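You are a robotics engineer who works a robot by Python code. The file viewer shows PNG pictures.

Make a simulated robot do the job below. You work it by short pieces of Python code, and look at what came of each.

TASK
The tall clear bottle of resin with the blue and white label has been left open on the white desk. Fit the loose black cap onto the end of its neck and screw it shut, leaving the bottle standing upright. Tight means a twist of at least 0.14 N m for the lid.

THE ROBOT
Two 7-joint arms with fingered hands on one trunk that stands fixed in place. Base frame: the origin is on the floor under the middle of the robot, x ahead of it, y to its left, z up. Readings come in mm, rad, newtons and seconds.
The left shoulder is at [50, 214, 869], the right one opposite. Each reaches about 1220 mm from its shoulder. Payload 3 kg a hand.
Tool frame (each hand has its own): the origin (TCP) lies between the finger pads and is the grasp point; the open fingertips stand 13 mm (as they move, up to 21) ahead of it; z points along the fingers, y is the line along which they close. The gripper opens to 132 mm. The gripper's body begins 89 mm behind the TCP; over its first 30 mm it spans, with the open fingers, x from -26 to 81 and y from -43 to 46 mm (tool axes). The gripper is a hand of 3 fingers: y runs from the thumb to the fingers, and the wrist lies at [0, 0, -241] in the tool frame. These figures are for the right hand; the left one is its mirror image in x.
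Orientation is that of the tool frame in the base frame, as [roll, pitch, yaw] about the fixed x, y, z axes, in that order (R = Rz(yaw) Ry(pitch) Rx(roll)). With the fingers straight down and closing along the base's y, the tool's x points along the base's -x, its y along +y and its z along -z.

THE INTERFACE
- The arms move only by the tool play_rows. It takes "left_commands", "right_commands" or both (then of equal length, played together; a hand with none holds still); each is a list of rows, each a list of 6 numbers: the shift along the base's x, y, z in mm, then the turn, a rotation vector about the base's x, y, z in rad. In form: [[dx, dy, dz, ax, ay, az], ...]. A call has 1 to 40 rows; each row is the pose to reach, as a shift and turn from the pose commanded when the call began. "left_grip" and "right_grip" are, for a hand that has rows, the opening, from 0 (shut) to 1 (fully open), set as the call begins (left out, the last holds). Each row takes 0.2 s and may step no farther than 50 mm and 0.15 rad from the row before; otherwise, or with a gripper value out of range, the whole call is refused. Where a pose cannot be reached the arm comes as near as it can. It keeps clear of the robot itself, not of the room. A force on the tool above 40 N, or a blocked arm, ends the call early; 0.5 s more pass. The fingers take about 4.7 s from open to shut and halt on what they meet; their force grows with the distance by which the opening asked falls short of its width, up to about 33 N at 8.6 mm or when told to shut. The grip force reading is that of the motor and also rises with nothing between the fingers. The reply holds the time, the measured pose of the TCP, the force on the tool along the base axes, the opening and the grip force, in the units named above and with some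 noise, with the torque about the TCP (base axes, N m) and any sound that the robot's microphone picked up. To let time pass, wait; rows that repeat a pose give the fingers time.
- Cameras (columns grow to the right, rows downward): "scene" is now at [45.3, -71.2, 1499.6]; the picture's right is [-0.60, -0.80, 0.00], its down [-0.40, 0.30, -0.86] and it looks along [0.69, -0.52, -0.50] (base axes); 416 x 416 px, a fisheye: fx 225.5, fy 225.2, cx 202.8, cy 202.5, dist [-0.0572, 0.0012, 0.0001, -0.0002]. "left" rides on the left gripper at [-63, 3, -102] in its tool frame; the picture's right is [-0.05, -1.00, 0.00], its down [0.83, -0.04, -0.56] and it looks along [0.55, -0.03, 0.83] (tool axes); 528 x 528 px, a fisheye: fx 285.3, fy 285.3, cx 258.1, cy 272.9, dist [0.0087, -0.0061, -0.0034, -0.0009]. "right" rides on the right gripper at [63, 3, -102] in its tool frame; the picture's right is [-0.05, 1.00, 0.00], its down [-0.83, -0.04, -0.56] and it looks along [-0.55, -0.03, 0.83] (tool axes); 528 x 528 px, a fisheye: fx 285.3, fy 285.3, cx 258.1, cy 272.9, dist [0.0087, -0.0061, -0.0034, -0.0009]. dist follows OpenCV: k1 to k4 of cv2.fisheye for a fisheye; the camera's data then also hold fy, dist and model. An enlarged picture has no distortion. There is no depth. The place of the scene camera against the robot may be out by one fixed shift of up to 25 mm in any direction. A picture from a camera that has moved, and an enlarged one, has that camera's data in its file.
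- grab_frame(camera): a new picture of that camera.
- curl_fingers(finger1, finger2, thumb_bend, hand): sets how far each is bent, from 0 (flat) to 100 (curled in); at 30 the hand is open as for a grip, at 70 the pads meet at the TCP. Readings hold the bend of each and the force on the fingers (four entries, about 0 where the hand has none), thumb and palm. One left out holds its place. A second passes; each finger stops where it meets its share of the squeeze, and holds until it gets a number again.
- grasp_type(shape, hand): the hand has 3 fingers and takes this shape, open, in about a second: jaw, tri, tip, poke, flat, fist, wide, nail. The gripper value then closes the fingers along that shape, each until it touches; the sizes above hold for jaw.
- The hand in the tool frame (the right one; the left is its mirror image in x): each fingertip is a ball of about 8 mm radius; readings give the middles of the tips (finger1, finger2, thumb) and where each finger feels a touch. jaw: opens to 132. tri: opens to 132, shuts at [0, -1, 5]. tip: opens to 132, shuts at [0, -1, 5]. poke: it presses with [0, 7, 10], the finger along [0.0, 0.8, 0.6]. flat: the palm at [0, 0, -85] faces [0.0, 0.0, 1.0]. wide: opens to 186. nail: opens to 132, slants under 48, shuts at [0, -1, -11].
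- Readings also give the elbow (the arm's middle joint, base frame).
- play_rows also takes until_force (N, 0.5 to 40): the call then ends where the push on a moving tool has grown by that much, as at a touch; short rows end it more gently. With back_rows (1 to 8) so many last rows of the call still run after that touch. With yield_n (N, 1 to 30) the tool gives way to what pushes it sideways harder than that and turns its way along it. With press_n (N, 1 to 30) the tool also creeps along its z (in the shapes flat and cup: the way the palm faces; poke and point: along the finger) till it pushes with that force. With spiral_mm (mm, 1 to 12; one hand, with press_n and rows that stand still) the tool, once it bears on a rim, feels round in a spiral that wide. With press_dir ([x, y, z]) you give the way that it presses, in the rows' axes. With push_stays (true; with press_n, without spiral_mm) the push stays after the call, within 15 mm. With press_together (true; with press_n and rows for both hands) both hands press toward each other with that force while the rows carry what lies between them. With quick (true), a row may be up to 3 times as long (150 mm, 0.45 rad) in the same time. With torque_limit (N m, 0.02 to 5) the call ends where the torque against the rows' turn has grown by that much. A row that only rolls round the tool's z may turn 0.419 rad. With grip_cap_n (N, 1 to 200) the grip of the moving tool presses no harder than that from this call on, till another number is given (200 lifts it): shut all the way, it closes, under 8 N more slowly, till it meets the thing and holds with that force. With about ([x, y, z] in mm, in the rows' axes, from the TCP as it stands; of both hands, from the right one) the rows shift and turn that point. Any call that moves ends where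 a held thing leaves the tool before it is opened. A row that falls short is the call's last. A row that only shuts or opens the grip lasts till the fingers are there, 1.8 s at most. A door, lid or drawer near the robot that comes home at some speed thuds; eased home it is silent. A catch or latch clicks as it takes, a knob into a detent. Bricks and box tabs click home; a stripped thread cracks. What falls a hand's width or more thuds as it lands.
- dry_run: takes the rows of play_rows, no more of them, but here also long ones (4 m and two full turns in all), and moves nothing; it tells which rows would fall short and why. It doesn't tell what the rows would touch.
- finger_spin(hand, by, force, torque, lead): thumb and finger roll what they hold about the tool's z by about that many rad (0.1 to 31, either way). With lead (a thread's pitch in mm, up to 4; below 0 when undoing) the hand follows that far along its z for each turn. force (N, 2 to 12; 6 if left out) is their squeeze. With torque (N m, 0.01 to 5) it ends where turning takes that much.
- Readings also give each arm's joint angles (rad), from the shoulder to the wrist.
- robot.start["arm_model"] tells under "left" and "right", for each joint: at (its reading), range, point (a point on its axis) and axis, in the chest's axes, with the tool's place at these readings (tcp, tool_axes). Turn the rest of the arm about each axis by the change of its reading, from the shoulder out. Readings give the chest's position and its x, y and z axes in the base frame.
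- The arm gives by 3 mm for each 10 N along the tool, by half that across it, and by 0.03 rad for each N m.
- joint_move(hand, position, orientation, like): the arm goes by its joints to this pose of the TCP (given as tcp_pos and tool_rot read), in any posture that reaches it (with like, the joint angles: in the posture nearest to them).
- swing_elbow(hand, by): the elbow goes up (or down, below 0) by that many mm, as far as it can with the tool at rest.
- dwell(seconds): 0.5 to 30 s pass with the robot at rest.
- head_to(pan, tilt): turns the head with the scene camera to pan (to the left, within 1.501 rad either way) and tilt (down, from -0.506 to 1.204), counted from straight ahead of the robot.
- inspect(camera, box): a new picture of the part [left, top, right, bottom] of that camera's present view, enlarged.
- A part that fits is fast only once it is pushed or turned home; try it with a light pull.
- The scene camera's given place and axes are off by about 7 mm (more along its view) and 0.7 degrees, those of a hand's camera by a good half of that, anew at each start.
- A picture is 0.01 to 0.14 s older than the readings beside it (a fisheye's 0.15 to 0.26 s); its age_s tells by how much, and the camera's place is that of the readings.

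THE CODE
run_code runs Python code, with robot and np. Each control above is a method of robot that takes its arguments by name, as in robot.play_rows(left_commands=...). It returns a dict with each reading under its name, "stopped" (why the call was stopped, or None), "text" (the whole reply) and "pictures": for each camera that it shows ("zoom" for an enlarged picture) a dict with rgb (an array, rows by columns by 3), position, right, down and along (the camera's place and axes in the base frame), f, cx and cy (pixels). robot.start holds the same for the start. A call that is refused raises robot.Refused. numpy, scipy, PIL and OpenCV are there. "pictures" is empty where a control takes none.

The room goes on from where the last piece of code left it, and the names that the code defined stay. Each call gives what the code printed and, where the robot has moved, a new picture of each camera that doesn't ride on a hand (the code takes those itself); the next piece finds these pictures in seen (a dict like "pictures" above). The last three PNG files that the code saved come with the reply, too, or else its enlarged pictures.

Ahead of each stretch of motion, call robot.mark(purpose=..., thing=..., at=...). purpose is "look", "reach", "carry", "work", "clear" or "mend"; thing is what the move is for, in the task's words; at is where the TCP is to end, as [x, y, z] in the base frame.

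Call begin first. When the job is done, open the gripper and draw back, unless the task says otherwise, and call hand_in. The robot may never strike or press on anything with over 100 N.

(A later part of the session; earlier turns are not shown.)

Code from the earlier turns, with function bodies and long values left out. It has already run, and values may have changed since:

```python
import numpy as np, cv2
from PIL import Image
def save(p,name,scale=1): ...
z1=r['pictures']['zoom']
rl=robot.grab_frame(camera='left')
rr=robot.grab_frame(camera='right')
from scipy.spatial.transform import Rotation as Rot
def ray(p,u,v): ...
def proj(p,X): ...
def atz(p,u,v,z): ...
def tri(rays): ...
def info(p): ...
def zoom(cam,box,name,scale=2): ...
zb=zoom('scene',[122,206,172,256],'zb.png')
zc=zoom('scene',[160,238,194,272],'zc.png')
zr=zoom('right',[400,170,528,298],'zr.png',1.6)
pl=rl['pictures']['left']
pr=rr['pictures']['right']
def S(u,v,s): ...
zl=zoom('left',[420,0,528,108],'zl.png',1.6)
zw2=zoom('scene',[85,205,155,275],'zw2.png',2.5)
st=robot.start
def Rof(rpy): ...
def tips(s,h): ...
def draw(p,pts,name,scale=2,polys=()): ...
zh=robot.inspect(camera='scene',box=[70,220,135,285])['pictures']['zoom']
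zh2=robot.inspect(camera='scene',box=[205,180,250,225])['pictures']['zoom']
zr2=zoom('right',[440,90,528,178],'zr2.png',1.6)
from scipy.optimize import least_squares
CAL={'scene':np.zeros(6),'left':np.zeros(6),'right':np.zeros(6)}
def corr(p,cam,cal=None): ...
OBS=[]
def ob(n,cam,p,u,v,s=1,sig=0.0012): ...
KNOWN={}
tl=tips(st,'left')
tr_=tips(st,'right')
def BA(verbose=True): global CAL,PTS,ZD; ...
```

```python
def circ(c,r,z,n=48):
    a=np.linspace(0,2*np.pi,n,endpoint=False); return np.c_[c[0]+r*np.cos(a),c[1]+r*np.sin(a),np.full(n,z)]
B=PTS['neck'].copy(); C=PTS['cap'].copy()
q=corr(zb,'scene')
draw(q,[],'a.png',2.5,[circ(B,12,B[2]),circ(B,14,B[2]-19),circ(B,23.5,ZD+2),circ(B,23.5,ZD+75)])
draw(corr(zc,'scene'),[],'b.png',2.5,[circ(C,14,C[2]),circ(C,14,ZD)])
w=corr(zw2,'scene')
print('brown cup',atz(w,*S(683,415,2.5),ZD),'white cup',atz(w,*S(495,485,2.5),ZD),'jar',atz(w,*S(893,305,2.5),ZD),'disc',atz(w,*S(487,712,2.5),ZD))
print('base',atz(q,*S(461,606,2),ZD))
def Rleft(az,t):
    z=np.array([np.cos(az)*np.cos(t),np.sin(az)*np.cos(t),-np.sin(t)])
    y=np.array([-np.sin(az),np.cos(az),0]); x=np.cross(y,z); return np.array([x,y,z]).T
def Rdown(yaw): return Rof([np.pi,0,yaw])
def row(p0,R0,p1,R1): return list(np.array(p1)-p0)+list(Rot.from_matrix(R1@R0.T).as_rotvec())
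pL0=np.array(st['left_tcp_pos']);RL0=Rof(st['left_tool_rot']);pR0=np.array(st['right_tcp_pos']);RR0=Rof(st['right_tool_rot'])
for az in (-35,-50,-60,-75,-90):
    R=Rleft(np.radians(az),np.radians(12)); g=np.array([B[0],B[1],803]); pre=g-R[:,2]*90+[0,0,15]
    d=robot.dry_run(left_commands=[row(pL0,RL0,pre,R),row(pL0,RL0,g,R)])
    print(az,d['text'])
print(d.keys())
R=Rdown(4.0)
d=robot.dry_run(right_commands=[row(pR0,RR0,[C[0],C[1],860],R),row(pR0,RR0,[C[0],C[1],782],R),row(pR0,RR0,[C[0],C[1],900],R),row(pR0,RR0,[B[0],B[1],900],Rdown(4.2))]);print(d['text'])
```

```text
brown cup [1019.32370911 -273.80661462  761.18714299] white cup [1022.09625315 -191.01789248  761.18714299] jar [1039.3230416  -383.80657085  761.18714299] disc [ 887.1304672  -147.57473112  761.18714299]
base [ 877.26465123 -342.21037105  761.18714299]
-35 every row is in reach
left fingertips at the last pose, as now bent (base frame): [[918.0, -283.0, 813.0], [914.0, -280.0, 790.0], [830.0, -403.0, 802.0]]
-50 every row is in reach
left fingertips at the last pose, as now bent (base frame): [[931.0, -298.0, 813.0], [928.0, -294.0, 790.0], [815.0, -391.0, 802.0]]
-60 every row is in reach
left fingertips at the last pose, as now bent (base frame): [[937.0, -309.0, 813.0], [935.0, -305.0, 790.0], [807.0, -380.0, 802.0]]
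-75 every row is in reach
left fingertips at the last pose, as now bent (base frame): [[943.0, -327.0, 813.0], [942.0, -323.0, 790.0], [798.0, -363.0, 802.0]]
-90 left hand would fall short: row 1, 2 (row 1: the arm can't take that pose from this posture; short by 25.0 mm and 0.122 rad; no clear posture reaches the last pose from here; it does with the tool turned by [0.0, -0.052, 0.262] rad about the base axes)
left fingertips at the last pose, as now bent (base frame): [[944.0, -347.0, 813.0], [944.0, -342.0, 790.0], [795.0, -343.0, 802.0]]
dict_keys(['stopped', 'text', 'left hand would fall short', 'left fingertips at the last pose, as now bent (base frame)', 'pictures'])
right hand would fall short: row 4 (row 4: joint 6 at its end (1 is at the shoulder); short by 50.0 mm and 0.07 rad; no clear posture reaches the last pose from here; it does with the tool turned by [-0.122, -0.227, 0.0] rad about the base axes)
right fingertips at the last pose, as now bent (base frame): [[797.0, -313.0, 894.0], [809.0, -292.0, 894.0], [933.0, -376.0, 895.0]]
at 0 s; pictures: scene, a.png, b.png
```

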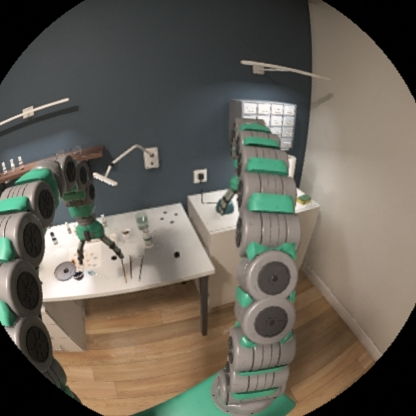

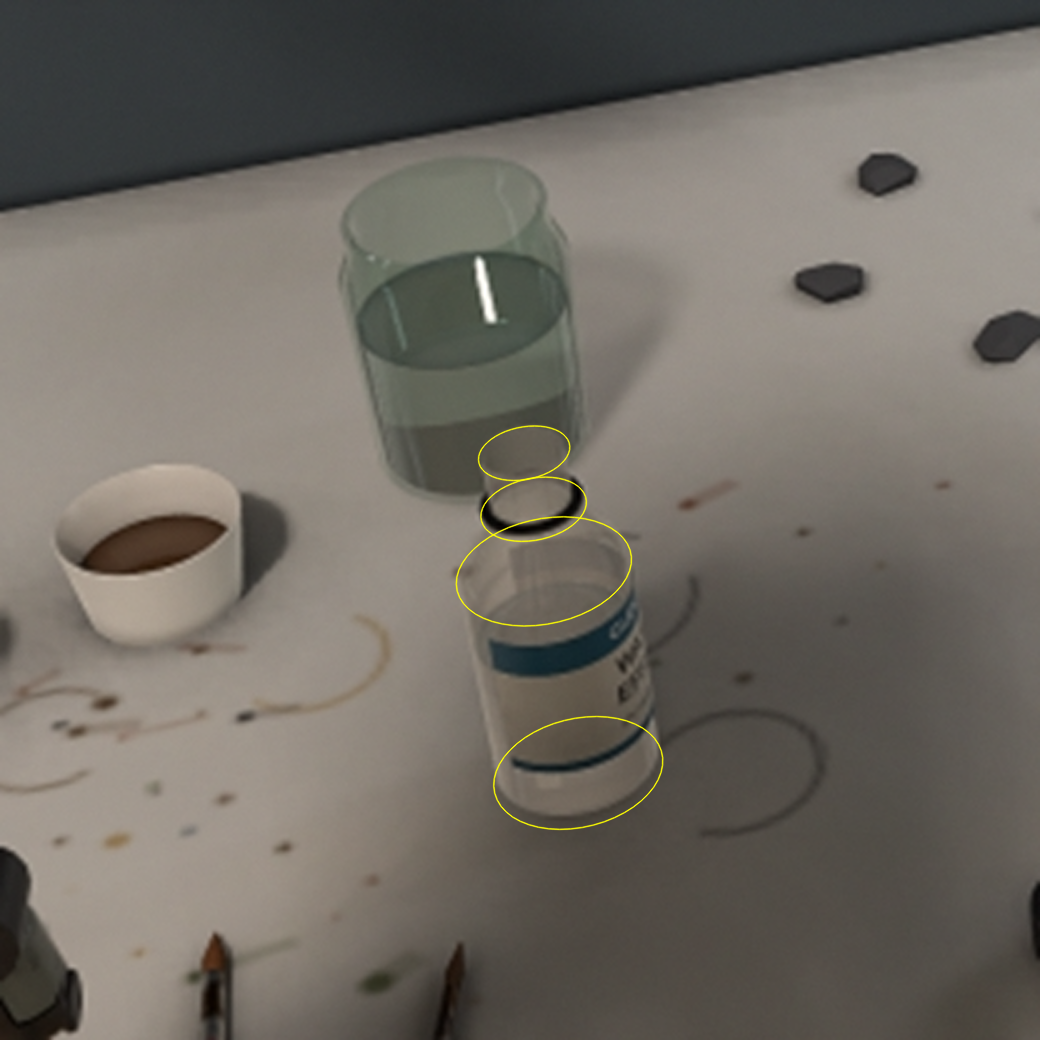

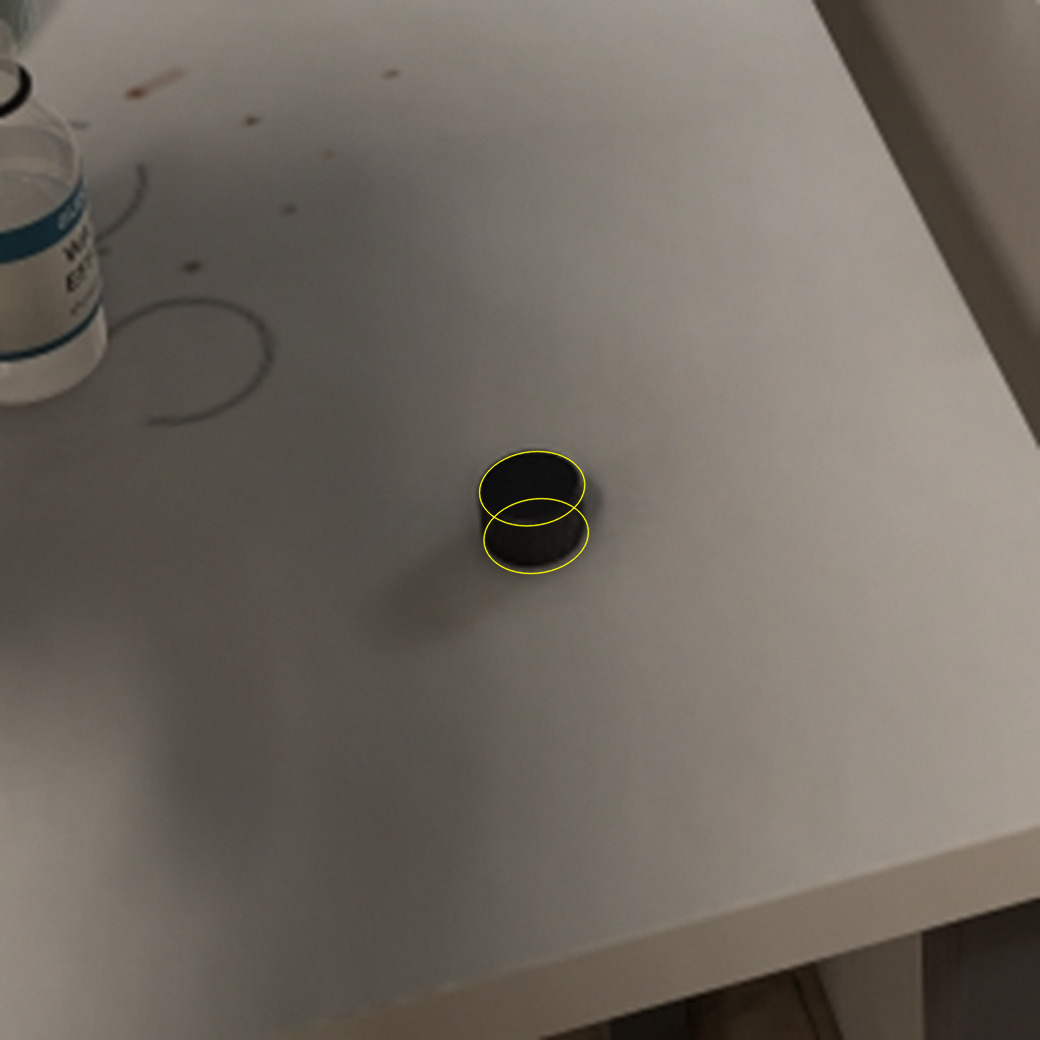

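```python
AM=st['arm_model']; CH=np.array(st['chest position'])
def fk(h,q,allp=False):
    m=AM[h]; R=np.eye(3); t=np.zeros(3); pts=[]
    for i in range(7):
        a=np.array(m['axis'][i]); p=np.array(m['point'][i]); pts.append(R@p+t+CH)
        Ri=Rot.from_rotvec(a*(q[i]-m['at'][i])).as_matrix()
        t=t+R@(p-Ri@p); R=R@Ri
    P=R@np.array(m['tcp'])+t+CH; RR=R@np.array(m['tool_axes']).T
    return (P,RR,pts) if allp else (P,RR)
def ik(h,P,R,q0):
    rg=np.array(AM[h]['range']); q0=np.clip(q0,rg[:,0]+1e-4,rg[:,1]-1e-4)
    def f(q):
        p,r=fk(h,q); return np.r_[p-P,300*Rot.from_matrix(r@R.T).as_rotvec(),1.0*(q-q0)*np.array([1,3,2,4,1,3,1])]
    s=least_squares(f,q0,bounds=(rg[:,0],rg[:,1])); return s.x,np.linalg.norm(s.fun[:3]),np.linalg.norm(s.fun[3:6])/300
qR=np.array(st['right_joint angles']); qL=np.array(st['left_joint angles'])
for x,y,z in [(725,-420,782),(725,-420,900),(872,-340,900),(872,-340,880),(850,-340,900),(830,-335,900),(810,-330,900),(790,-330,900),(770,-330,900)]:
    q_,e1,e2=ik('right',np.array([x,y,z]),Rdown(3.9),qR)
    d=robot.dry_run(right_commands=[row(pR0,RR0,[C[0],C[1],860],Rdown(3.9)),row(pR0,RR0,[x,y,z],Rdown(3.9))])
    print((x,y,z),q_.round(2),round(e1,1),round(e2,3),d['text'].split('\n')[0])
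```

```text
(725, -420, 782) [ 0.4   0.4  -0.08  0.14  0.06  0.46 -2.59] 0.0 0.0 every row is in reach
(725, -420, 900) [ 0.38  0.34 -0.06  0.14  0.07  0.52 -2.6 ] 0.0 0.0 every row is in reach
(872, -340, 900) [ 0.14  0.44  0.01 -0.06 -0.    0.64 -2.48] 44.1 0.118 right hand would fall short: row 2 (row 2: joint 6 at its end (1 is at the shoulder); short by 48.0 mm and 0.0 rad; no clear posture reaches the last pose from here; it does with the tool turned by [-0.192, -0.175, 0.0] rad about the base axes)
(872, -340, 880) [ 0.14  0.45  0.01 -0.06 -0.    0.64 -2.48] 43.5 0.116 right hand would fall short: row 2 (row 2: joint 6 at its end (1 is at the shoulder); short by 43.0 mm and 0.0 rad; no clear posture reaches the last pose from here; it does with the tool turned by [-0.192, -0.175, 0.0] rad about the base axes)
(850, -340, 900) [ 0.14  0.44  0.01 -0.06 -0.    0.66 -2.49] 30.9 0.083 right hand would fall short: row 2 (row 2: joint 6 at its end (1 is at the shoulder); short by 23.0 mm and 0.0 rad; no clear posture reaches the last pose from here; it does with the tool turned by [-0.192, -0.175, 0.0] rad about the base axes)
(830, -335, 900) [ 0.14  0.44  0.01 -0.06 -0.    0.67 -2.48] 18.4 0.049 every row is in reach
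(810, -330, 900) [ 0.14  0.44  0.01 -0.06 -0.    0.68 -2.48] 6.0 0.016 every row is in reach
(790, -330, 900) [ 0.22  0.4  -0.05  0.02  0.03  0.62 -2.45] 0.0 0.0 every row is in reach
(770, -330, 900) [ 0.26  0.37 -0.07  0.09  0.07  0.56 -2.45] 0.0 0.0 every row is in reach
at 0 s; pictures: scene
```

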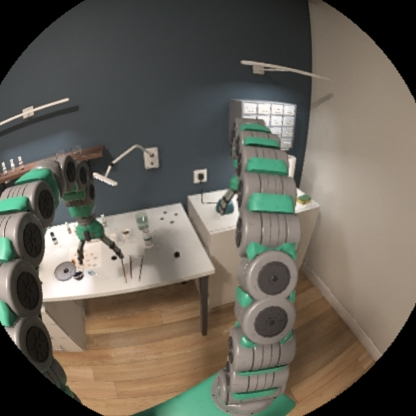

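```python
CMD={'left':[pL0.copy(),RL0.copy()],'right':[pR0.copy(),RR0.copy()]}
def ease(n):
    t=np.arange(1,n+1)/n; return t*t*(3-2*t)
def bez(P,s):
    P=[np.array(p,float) for p in P]
    while len(P)>1: P=[(1-s)*a+s*b for a,b in zip(P[:-1],P[1:])]
    return P[0]
def path(h,ctrl,R1=None,n=10,rot_end=1.0):
    p0,R0=CMD[h]; R1=R0 if R1 is None else R1
    rv=Rot.from_matrix(R1@R0.T).as_rotvec(); rows=[]
    for i,s in enumerate(ease(n)):
        t=min(1,(i+1)/n/rot_end); sr=t*t*(3-2*t)
        rows.append([float(v) for v in np.r_[bez([p0]+list(ctrl),s)-p0,rv*sr]])
    A=np.diff(np.vstack([np.zeros(6),rows]),axis=0)
    print(h,'max step',np.linalg.norm(A[:,:3],axis=1).max().round(1),np.linalg.norm(A[:,3:],axis=1).max().round(3))
    return rows
RLg=Rleft(np.radians(-58),np.radians(15))
G=np.array([873,-341,805.]); pre=G-RLg[:,2]*85+[0,0,5]
rowsL=path('left',[pre-RLg[:,2]*90+[0,0,50],pre],RLg,18)
rowsR=path('right',[[C[0]-10,C[1]-10,1000],[C[0],C[1],845]],Rdown(4.1),18)
W=np.array([797,-347,805.])
d=robot.dry_run(left_commands=rowsL+[row(pL0,RL0,G,RLg),row(pL0,RL0,G,RLg),row(pL0,RL0,W,RLg),row(pL0,RL0,W,RLg),row(pL0,RL0,W,RLg)]+[row(pL0,RL0,W,RLg)]*6,
  right_commands=rowsR+[row(pR0,RR0,[C[0],C[1],782],Rdown(4.1)),row(pR0,RR0,[C[0],C[1],905],Rdown(4.1)),row(pR0,RR0,[C[0],C[1],905],Rdown(4.1)),row(pR0,RR0,[W[0],W[1],910],Rdown(4.2)),row(pR0,RR0,[W[0],W[1],885],Rdown(4.2))]+[row(pR0,RR0,[W[0],W[1],882],Rdown(4.2-0.93*k)) for k in range(1,7)])
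print(d['text'])
q_=qL.copy()
for r_ in rowsL[1::2]+[row(pL0,RL0,G,RLg),row(pL0,RL0,W,RLg)]:
    q_,e1,e2=ik('left',pL0+r_[:3],Rot.from_rotvec(r_[3:]).as_matrix()@RL0,q_)
    P,_,pts=fk('left',q_,True); print(q_.round(2),round(e1,1),P.round(),pts[5].round(),pts[3].round())
```

```text
left max step 29.8 0.118
right max step 30.3 0.114
right hand would fall short: row 28, 29 (row 28: joint 6, 7 at its end (1 is at the shoulder); short by 2.0 mm and 1.239 rad; another posture of the arm reaches the last pose)
left fingertips at the last pose, as now bent (base frame): [[864.0, -315.0, 815.0], [861.0, -309.0, 792.0], [736.0, -390.0, 804.0]]
right fingertips at the last pose, as now bent (base frame): [[725.0, -373.0, 876.0], [720.0, -349.0, 876.0], [869.0, -332.0, 877.0]]
[-0.48  0.24  0.01  0.22 -0.01  0.5   1.6 ] 0.0 [ 636.  -83. 1010.] [ 628.  -75. 1251.] [ 411.   34. 1359.]
[-0.48  0.25  0.02  0.22  0.02  0.45  1.54] 0.0 [ 664. -104.  990.] [ 634.  -77. 1228.] [ 422.   32. 1345.]
[-0.49  0.27  0.04  0.22  0.07  0.38  1.42] 0.0 [ 700. -135.  962.] [ 642.  -78. 1189.] [ 438.   32. 1320.]
[-0.51  0.3   0.08  0.22  0.18  0.29  1.21] 0.0 [ 738. -168.  931.] [ 652.  -76. 1136.] [ 461.   37. 1283.]
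[-0.56  0.34  0.17  0.21  0.45  0.22  0.79] 0.0 [ 772. -201.  900.] [ 663.  -73. 1073.] [ 485.   50. 1227.]
[-0.74  0.4   0.34  0.17  0.82  0.23  0.24] 0.0 [ 798. -230.  873.] [ 677.  -71. 1008.] [ 485.   56. 1141.]
[-0.8   0.47  0.37  0.11  1.17  0.27  0.  ] 0.0 [ 816. -252.  851.] [691. -71. 950.] [ 476.   47. 1054.]
[-0.67  0.53  0.27  0.06  1.4   0.28 -0.06] 0.0 [ 826. -266.  837.] [702. -73. 910.] [483.  56. 990.]
[-0.47  0.55  0.14  0.04  1.46  0.26 -0.09] 0.0 [ 829. -271.  832.] [706. -74. 894.] [495.  72. 966.]
[-0.49  0.56  0.09  0.01  1.27  0.21  0.17] 64.8 [ 819. -312.  826.] [ 681. -126.  894.] [483.  40. 957.]
[-0.53  0.56  0.1   0.07  1.66  0.22 -0.29] 11.5 [ 788. -341.  809.] [ 661. -146.  871.] [477.  26. 956.]
at 0 s; pictures: scene
```

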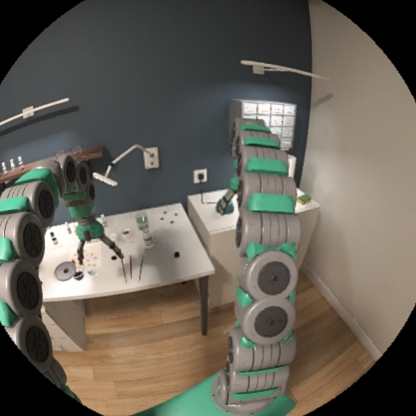

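```python
def fk(h,q,allp=False):
    sg=1 if h=='left' else -1; L=75.7
    p=np.array([50,213.7*sg,954.]); pts=[p.copy()]
    R=Rot.from_rotvec([0,0,sg*q[0]]).as_matrix()
    def step(ax,a,l):
        nonlocal R,p
        R=R@Rot.from_rotvec(np.array(ax)*a).as_matrix(); p=p+R[:,2]*l; pts.append(p.copy())
    for i in range(3): step([0,1,0],q[1],L)
    for i in range(2): step([-sg,0,0],q[2],L)
    for i in range(4): step([0,1,0],q[3],L)
    step([0,0,-sg],q[4],65.4)
    step([0,1,0],q[5],L);step([0,1,0],q[5],L);step([0,1,0],q[5],60)
    step([0,0,-sg],q[6],181.3)
    RR=R@OFF[h]
    return (p,RR,pts) if allp else (p,RR)
OFF={'left':np.eye(3),'right':np.eye(3)}
for h in OFF:
    p,R=fk(h,AM[h]['at']); OFF[h]=R.T@np.array(AM[h]['tool_axes']).T; print(p,np.array(AM[h]['tcp'])+CH,OFF[h].round(3))
q_=qL.copy()
for r_ in rowsL[1::2]+[row(pL0,RL0,G,RLg),row(pL0,RL0,W,RLg)]:
    q_,e1,e2=ik('left',pL0+r_[:3],Rot.from_rotvec(r_[3:]).as_matrix()@RL0,q_)
    P,_,pts=fk('left',q_,True); print(q_.round(2),round(e1,1),P.round(),np.array(pts)[-7:-2,2].round())
print(np.round(pts))
for x,y,z in [(725,-420,782),(797,-347,910),(797,-347,880),(810,-345,900),(830,-335,900)]:
    q_,e1,e2=ik('right',np.array([x,y,z]),Rdown(4.2),qR);print(q_.round(2),e1)
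def rr_(p,yaw): return list(np.array(p)-pR0)+[0,0,yaw-2.721]
d=robot.dry_run(right_commands=rowsR+[rr_([C[0],C[1],782],4.1),rr_([C[0],C[1],905],4.1),rr_([W[0],W[1],910],4.2)]+[rr_([W[0],W[1],882],4.2-0.93*k) for k in range(0,7)]+[rr_([W[0]-30,W[1],990],4.2-0.93*6)])
print(d['text'])
```

```text
[ 625.31151871  -73.94422455 1017.59738645] [ 625.4  -74.8 1017.7] [[ 0. -1.  0.]
 [ 1.  0. -0.]
 [ 0.  0.  1.]]
[ 555.04093622 -631.33334949 1033.91071537] [ 555.1 -632.5 1034. ] [[-0. -1.  0.]
 [ 1. -0. -0.]
 [ 0.  0.  1.]]
[-0.48  0.23  0.01  0.23 -0.01  0.5   1.6 ] 0.0 [ 636.  -83. 1010.] [1360. 1357. 1355. 1316. 1251.]
[-0.49  0.23  0.02  0.25  0.01  0.43  1.54] 0.0 [ 664. -104.  990.] [1349. 1339. 1331. 1291. 1228.]
[-0.51  0.24  0.05  0.28  0.05  0.33  1.43] 0.0 [ 700. -135.  962.] [1328. 1308. 1291. 1249. 1189.]
[-0.56  0.25  0.12  0.31  0.11  0.21  1.21] 0.0 [ 738. -168.  931.] [1295. 1264. 1237. 1192. 1136.]
[-0.73  0.28  0.3   0.31  0.25  0.13  0.78] 0.0 [ 772. -201.  900.] [1240. 1201. 1168. 1123. 1073.]
[-1.03  0.31  0.53  0.25  0.66  0.14  0.09] 0.0 [ 798. -230.  873.] [1163. 1124. 1091. 1050. 1008.]
[-1.15  0.38  0.6   0.19  1.13  0.22 -0.33] 0.0 [ 816. -252.  851.] [1099. 1059. 1025.  986.  950.]
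[-1.15  0.44  0.59  0.17  1.42  0.27 -0.5 ] 0.0 [ 826. -266.  837.] [1056. 1014.  979.  941.  910.]
[-1.14  0.47  0.57  0.17  1.52  0.29 -0.54] 0.0 [ 829. -271.  832.] [1039.  997.  961.  924.  894.]
[-0.93  0.55  0.35  0.1   1.69  0.26 -0.36] 0.0 [ 873. -341.  805.] [983. 951. 923. 893. 867.]
[-1.27  0.5   0.56  0.15  1.7   0.27 -0.56] 0.0 [ 797. -347.  805.] [1011.  970.  934.  897.  867.]
[[  50.  214.  954.]
 [  61.  179. 1020.]
 [  80.  118. 1061.]
 [ 103.   46. 1066.]
 [ 160.   -3. 1071.]
 [ 235.  -13. 1073.]
 [ 309.  -25. 1064.]
 [ 381.  -37. 1043.]
 [ 449.  -48. 1011.]
 [ 511.  -60.  970.]
 [ 565.  -70.  934.]
 [ 623. -101.  897.]
 [ 673. -149.  867.]
 [ 704. -198.  852.]
 [ 797. -347.  805.]]
[ 0.35  0.35 -0.04  0.23  0.05  0.39 -2.92] 0.003084742273038304
[ 0.29  0.39 -0.07  0.06  0.06  0.57 -2.77] 0.00920456719568979
[ 0.3   0.39 -0.08  0.08  0.06  0.54 -2.77] 0.006437454593542823
[ 0.27  0.42 -0.06  0.03  0.04  0.59 -2.77] 0.015065315618132338
[ 0.16  0.49 -0.   -0.09  0.    0.68 -2.78] 0.4206468573386338
every row is in reach
right fingertips at the last pose, as now bent (base frame): [[695.0, -373.0, 984.0], [690.0, -349.0, 984.0], [839.0, -332.0, 985.0]]
at 0 s; pictures: scene
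```

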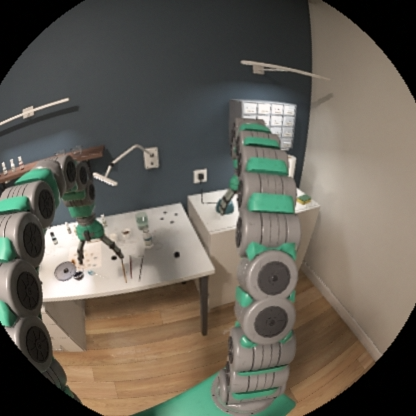

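```python
def play(left=None,right=None,**kw):
    global last
    a=dict(kw)
    if left is not None: a['left_commands']=left
    if right is not None: a['right_commands']=right
    r=robot.play_rows(**a); last=r
    for h,rows in (('left',left),('right',right)):
        if rows is None: continue
        if r['stopped'] or 'press_n' in kw or 'about' in kw or 'yield_n' in kw:
            CMD[h]=[np.array(r[h+'_tcp_pos']),Rof(r[h+'_tool_rot'])]
        else:
            CMD[h]=[CMD[h][0]+rows[-1][:3],Rot.from_rotvec(rows[-1][3:]).as_matrix()@CMD[h][1]]
    print(r['text']); return r
rowsR=path('right',[[C[0]-10,C[1]-10,1000],[C[0],C[1],840]],Rdown(4.05),18)
robot.mark(purpose='reach',thing='bottle of resin (left hand) and loose black cap (right hand)',at=[float(v) for v in G])
r=play(rowsL,rowsR,left_grip=0.68,right_grip=0.42)
s1=r
L1=robot.grab_frame(camera='left')['pictures']['left'];R1=robot.grab_frame(camera='right')['pictures']['right']
save(L1,'l.png',2);save(R1,'r.png',2)
print(CMD)
```

```text
right max step 30.4 0.11
time_s: 4.1
left_tcp_pos: [829.5, -272.0, 830.4]
left_tool_rot: [3.137, 1.302, 2.123]
left_wrist_force: [0.5, -0.9, 0.3]
left_wrist_torque: [-0.01, -0.02, 0.04]
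left_grip_width: 88.5
left_grasp_force: 0.1
left_shape: jaw
left_bend: [43.0, 43.0, 44.0]
left_finger forces: [0.0, 0.1, 0.0, 0.1, 0.1, 0.0]
left_fingertips: [[-11.9, 52.6, 5.5], [11.7, 53.4, 5.9], [0.3, -54.0, 4.2]]
left_joint angles: [-1.182, 0.478, 0.593, 0.15, 1.508, 0.298, -0.483]
left_elbow: [466.0, 6.8, 1034.2]
right_tcp_pos: [723.9, -418.0, 839.8]
right_tool_rot: [-3.138, 0.001, -2.23]
right_wrist_force: [0.4, 0.0, -0.4]
right_wrist_torque: [-0.01, 0.04, -0.01]
right_grip_width: 54.3
right_grasp_force: 0.0
right_shape: jaw
right_bend: [54.0, 54.0, 53.0]
right_finger forces: [0.0, 0.1, 0.1, 0.1, 0.0, 0.0]
right_fingertips: [[12.0, 35.2, 4.9], [-11.9, 34.6, 4.9], [0.0, -37.1, 4.6]]
right_joint angles: [0.379, 0.328, -0.063, 0.22, 0.073, 0.422, -2.779]
right_elbow: [509.2, -355.1, 1244.4]
left joints allow a turn about the tool's z of: [2.618, -4.014]
right joints allow a turn about the tool's z of: [5.76, -0.175]
chest position: [-0.4, -0.7, 953.9]
chest axes: [[1.0, 0.0, 0.0], [0.0, 1.0, 0.0], [0.0, 0.0, 1.0]]
head pan, tilt: [-0.642, 0.529]
{'left': [array([ 829.49167023, -271.37211757,  831.99961883]), array([[-1.37153198e-01,  8.48048096e-01,  5.11862703e-01],
       [ 2.19490998e-01,  5.29919264e-01, -8.19151558e-01],
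       [-9.65925826e-01, -8.70297777e-18, -2.58819045e-01]])], 'right': [array([ 724.67292583, -420.21724797,  840.        ]), array([[-6.15002377e-01, -7.88525254e-01, -9.57940370e-17],
       [-7.88525254e-01,  6.15002377e-01,  7.51730233e-17],
       [-3.26349980e-19,  1.22072215e-16, -1.00000000e+00]])]}
at 4 s; pictures: scene, l.png, r.png
```

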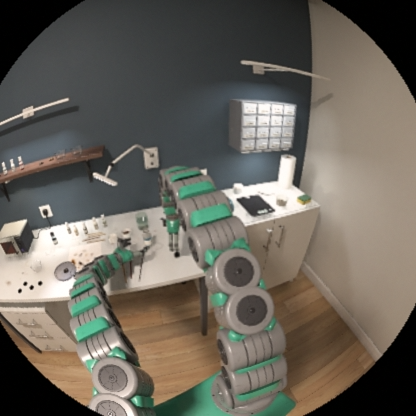

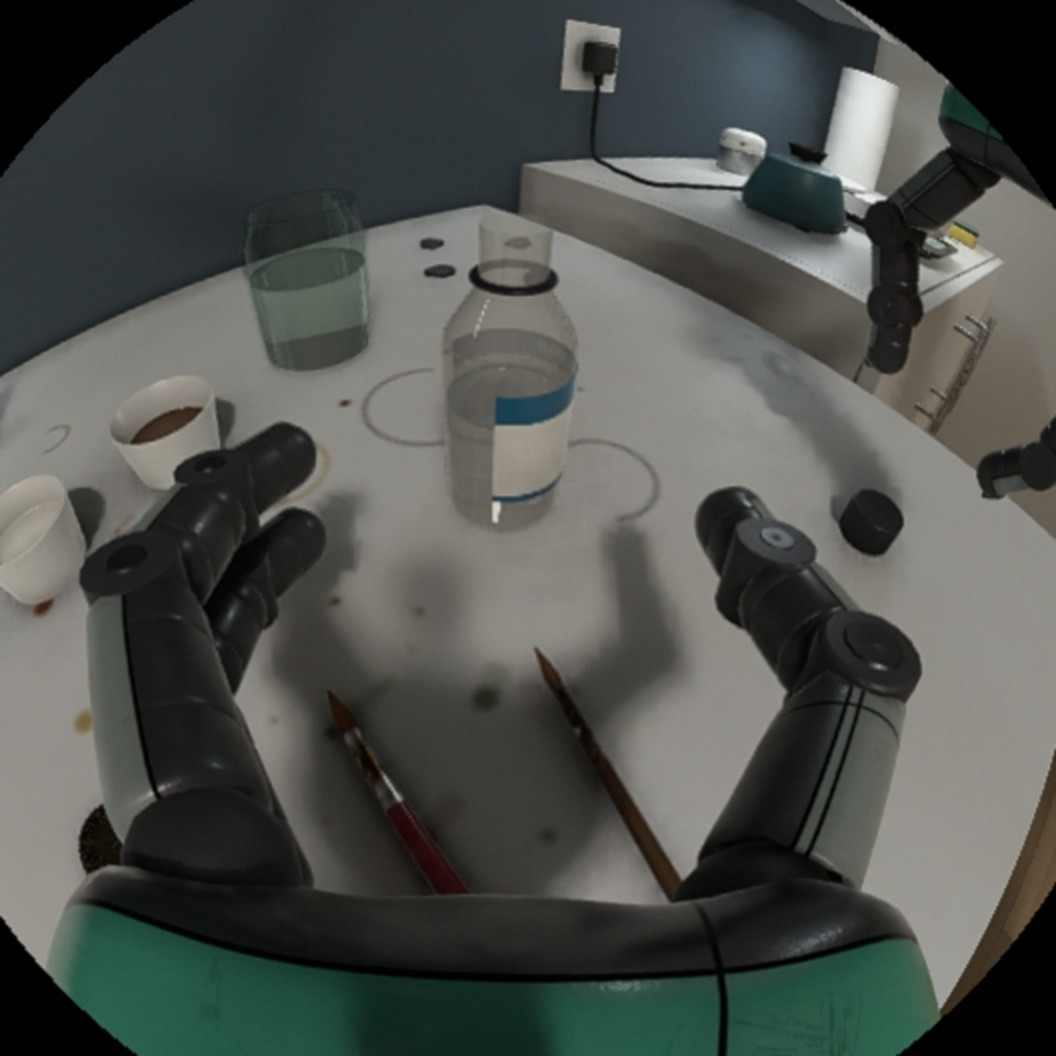

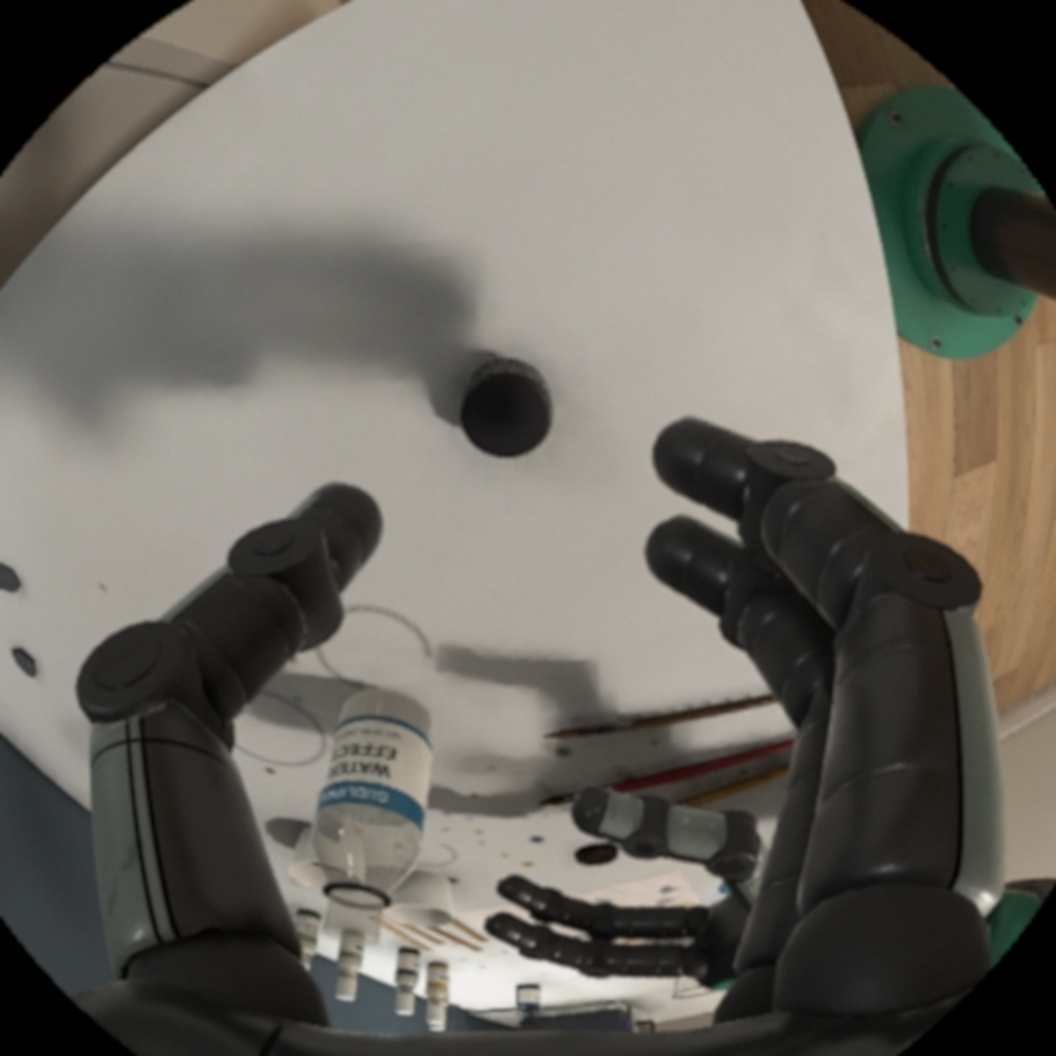

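```python
def projv(p,D):
    x,y,z=D@p['right'],D@p['down'],D@p['along']
    if p.get('model')=='fisheye':
        r=np.hypot(x,y); t=np.arctan2(r,z); k=p['dist']
        td=t*(1+k[0]*t**2+k[1]*t**4+k[2]*t**6+k[3]*t**8)
        return p['cx']+p['f']*td*x/r, p['cy']+p.get('fy',p['f'])*td*y/r
    return p['cx']+p['f']*x/z,p['cy']+p['f']*y/z
def view(cam,X,half,N=900,gamma=1.0,full=None):
    # upright pinhole view centred on X, +-half mm wide (uncorrected camera kept under 'src')
    full=full or robot.grab_frame(camera=cam)['pictures'][cam]
    q=corr(full,cam); d=np.array(X,float)-q['position']; dist=np.linalg.norm(d); d/=dist
    c=proj(q,X); hw=np.arctan(half/dist)*full['f']*1.15; n=full['rgb'].shape[0]
    cx=np.clip(c[0],hw,n-hw);cy=np.clip(c[1],hw,n-hw)
    box=[int(max(0,cx-hw)),int(max(0,cy-hw)),int(min(n,cx+hw)),int(min(n,cy+hw))]
    z=robot.inspect(camera=cam,box=box)['pictures']['zoom']; zq=corr(z,cam)
    rt=np.cross(d,[0,0,1.]);rt/=np.linalg.norm(rt);dn=np.cross(d,rt);f=N/2*dist/half
    u,v=np.meshgrid(np.arange(N),np.arange(N))
    D=d+((u-N/2)/f)[...,None]*rt+((v-N/2)/f)[...,None]*dn
    mu,mv=projv(zq,D)
    im=cv2.remap(z['rgb'].astype(np.uint8),mu.astype(np.float32),mv.astype(np.float32),cv2.INTER_CUBIC)
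    im=(255*(im/255.)**gamma).astype(np.uint8)
    return dict(rgb=im,position=zq['position'],right=rt,down=dn,along=d,f=f,cx=N/2,cy=N/2,src=z,mu=mu,mv=mv,cam=cam)
vLb=view('left',[873,-341,820],75,1000,.8); save(vLb,'a.png')
vRb=view('right',[873,-341,820],75,1000,.8); save(vRb,'b.png')
vLc=view('left',[725,-420,770],25,600,.6); vRc=view('right',[725,-420,770],25,600,.6)
Image.fromarray(np.hstack([vLc['rgb'],vRc['rgb']])).save('c.png')
print(vLb['src']['position'],vLc['src']['position'],L1['position'],vRb['src']['position'],R1['position'])
```

```text
[ 790.3 -200.   919.3] [ 790.3 -200.   919.3] [ 790.3 -200.   919.3] [ 682.8 -467.8  940.8] [ 682.8 -467.8  940.8]
at 4 s; pictures: a.png, b.png, c.png
```

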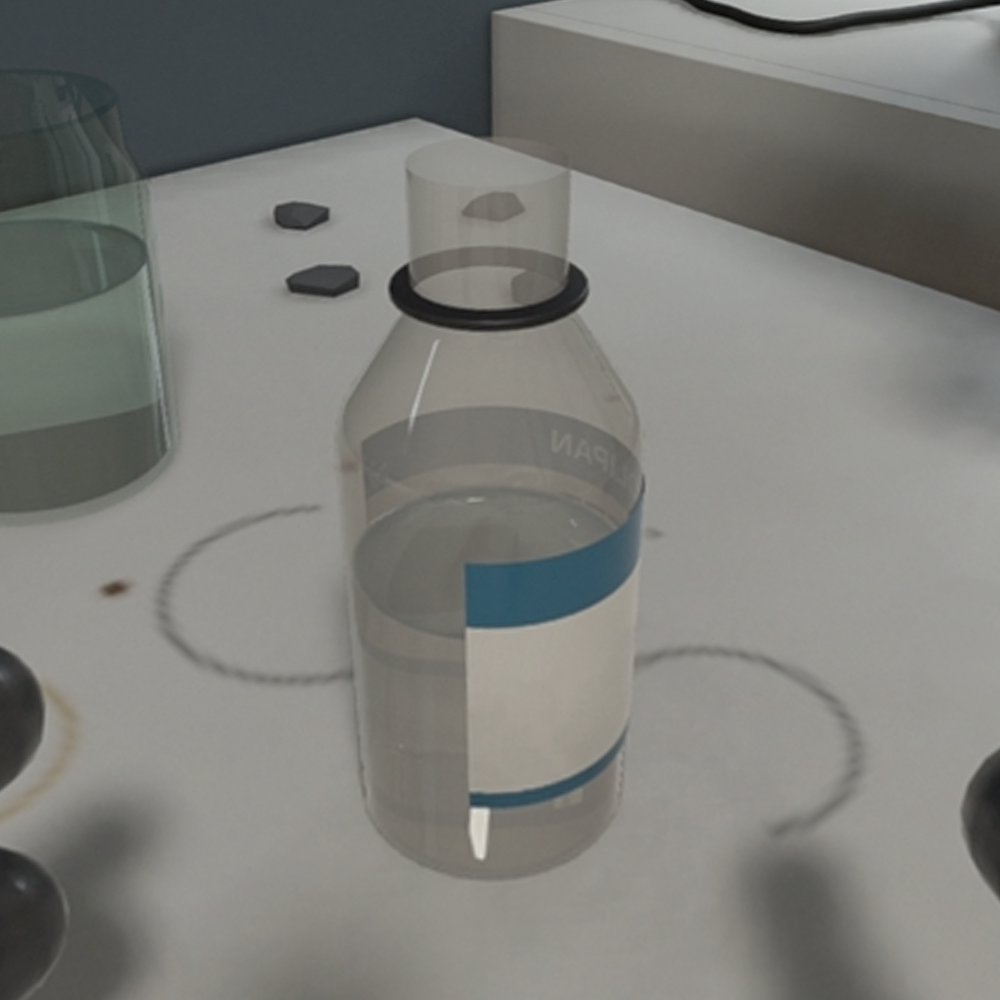

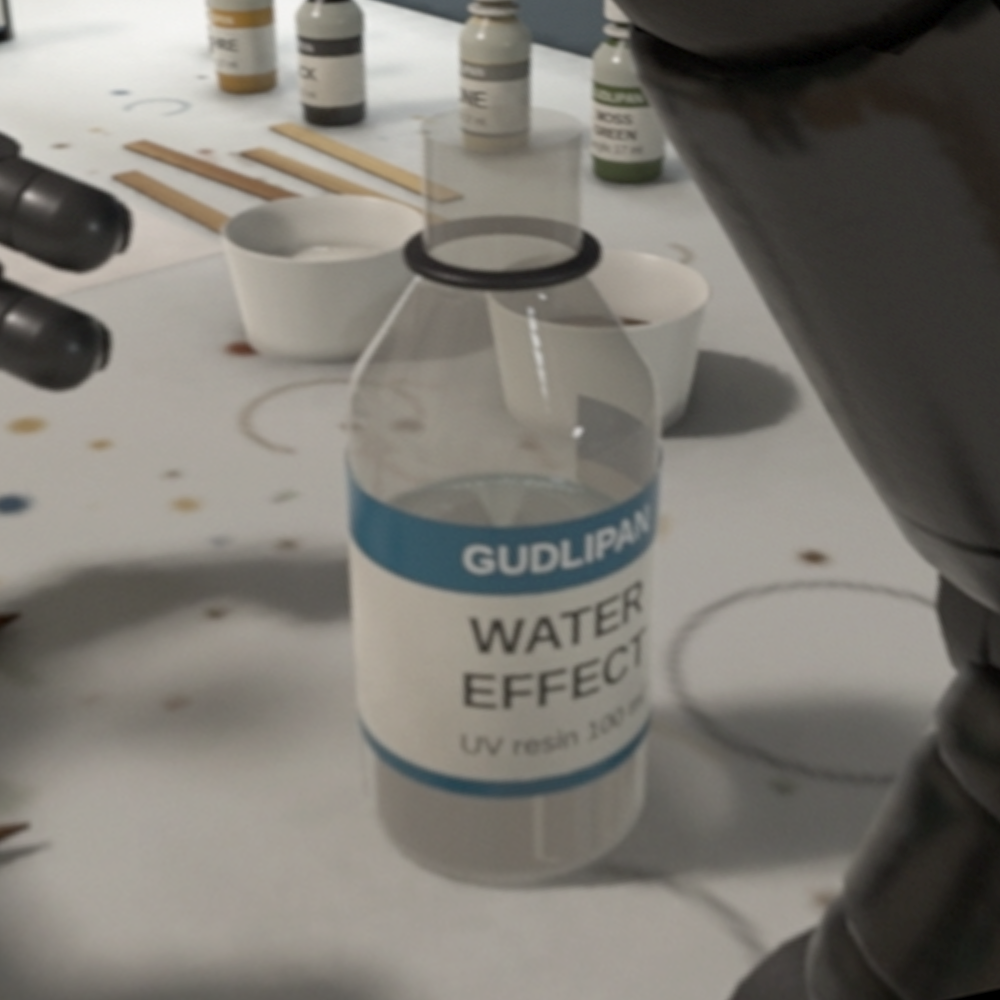

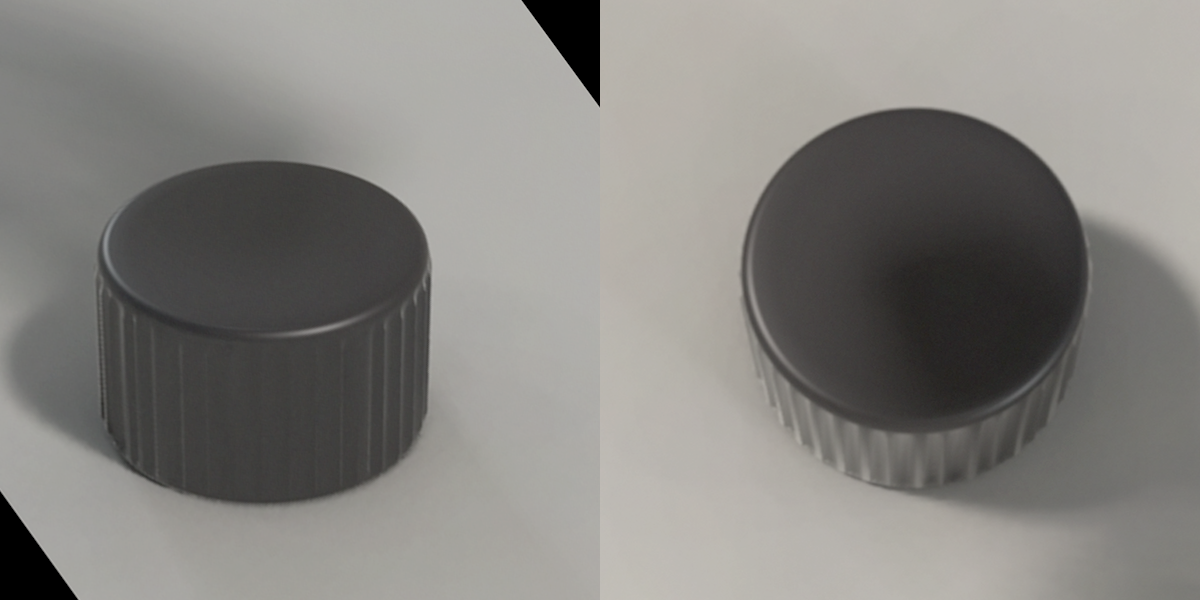

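```python
vLs=view('left',[870,-260,761],75,1000,.8); save(vLs,'a.png')
vRs=view('right',[870,-260,780],75,1000,.8); save(vRs,'b.png')
vLf=view('left',[724,-418,850],70,1000,.6); draw(vLf,tips(s1,'right'),'c.png',1)
for n in ['D_green','D_yel','darktip','redtip']: print(n,proj(vLs,PTS[n]).round(),proj(vRs,PTS[n]).round())
print([proj(vRs,t).round() for t in tips(s1,'left')])
```

```text
D_green [698. 703.] [288. 719.]
D_yel [126. 383.] [590. 421.]
darktip [849. 627.] [357. 778.]
redtip [361. 595.] [377. 530.]
[array([504.,  84.]), array([467., 229.]), array([179., 517.])]
at 4 s; pictures: a.png, b.png, c.png
```

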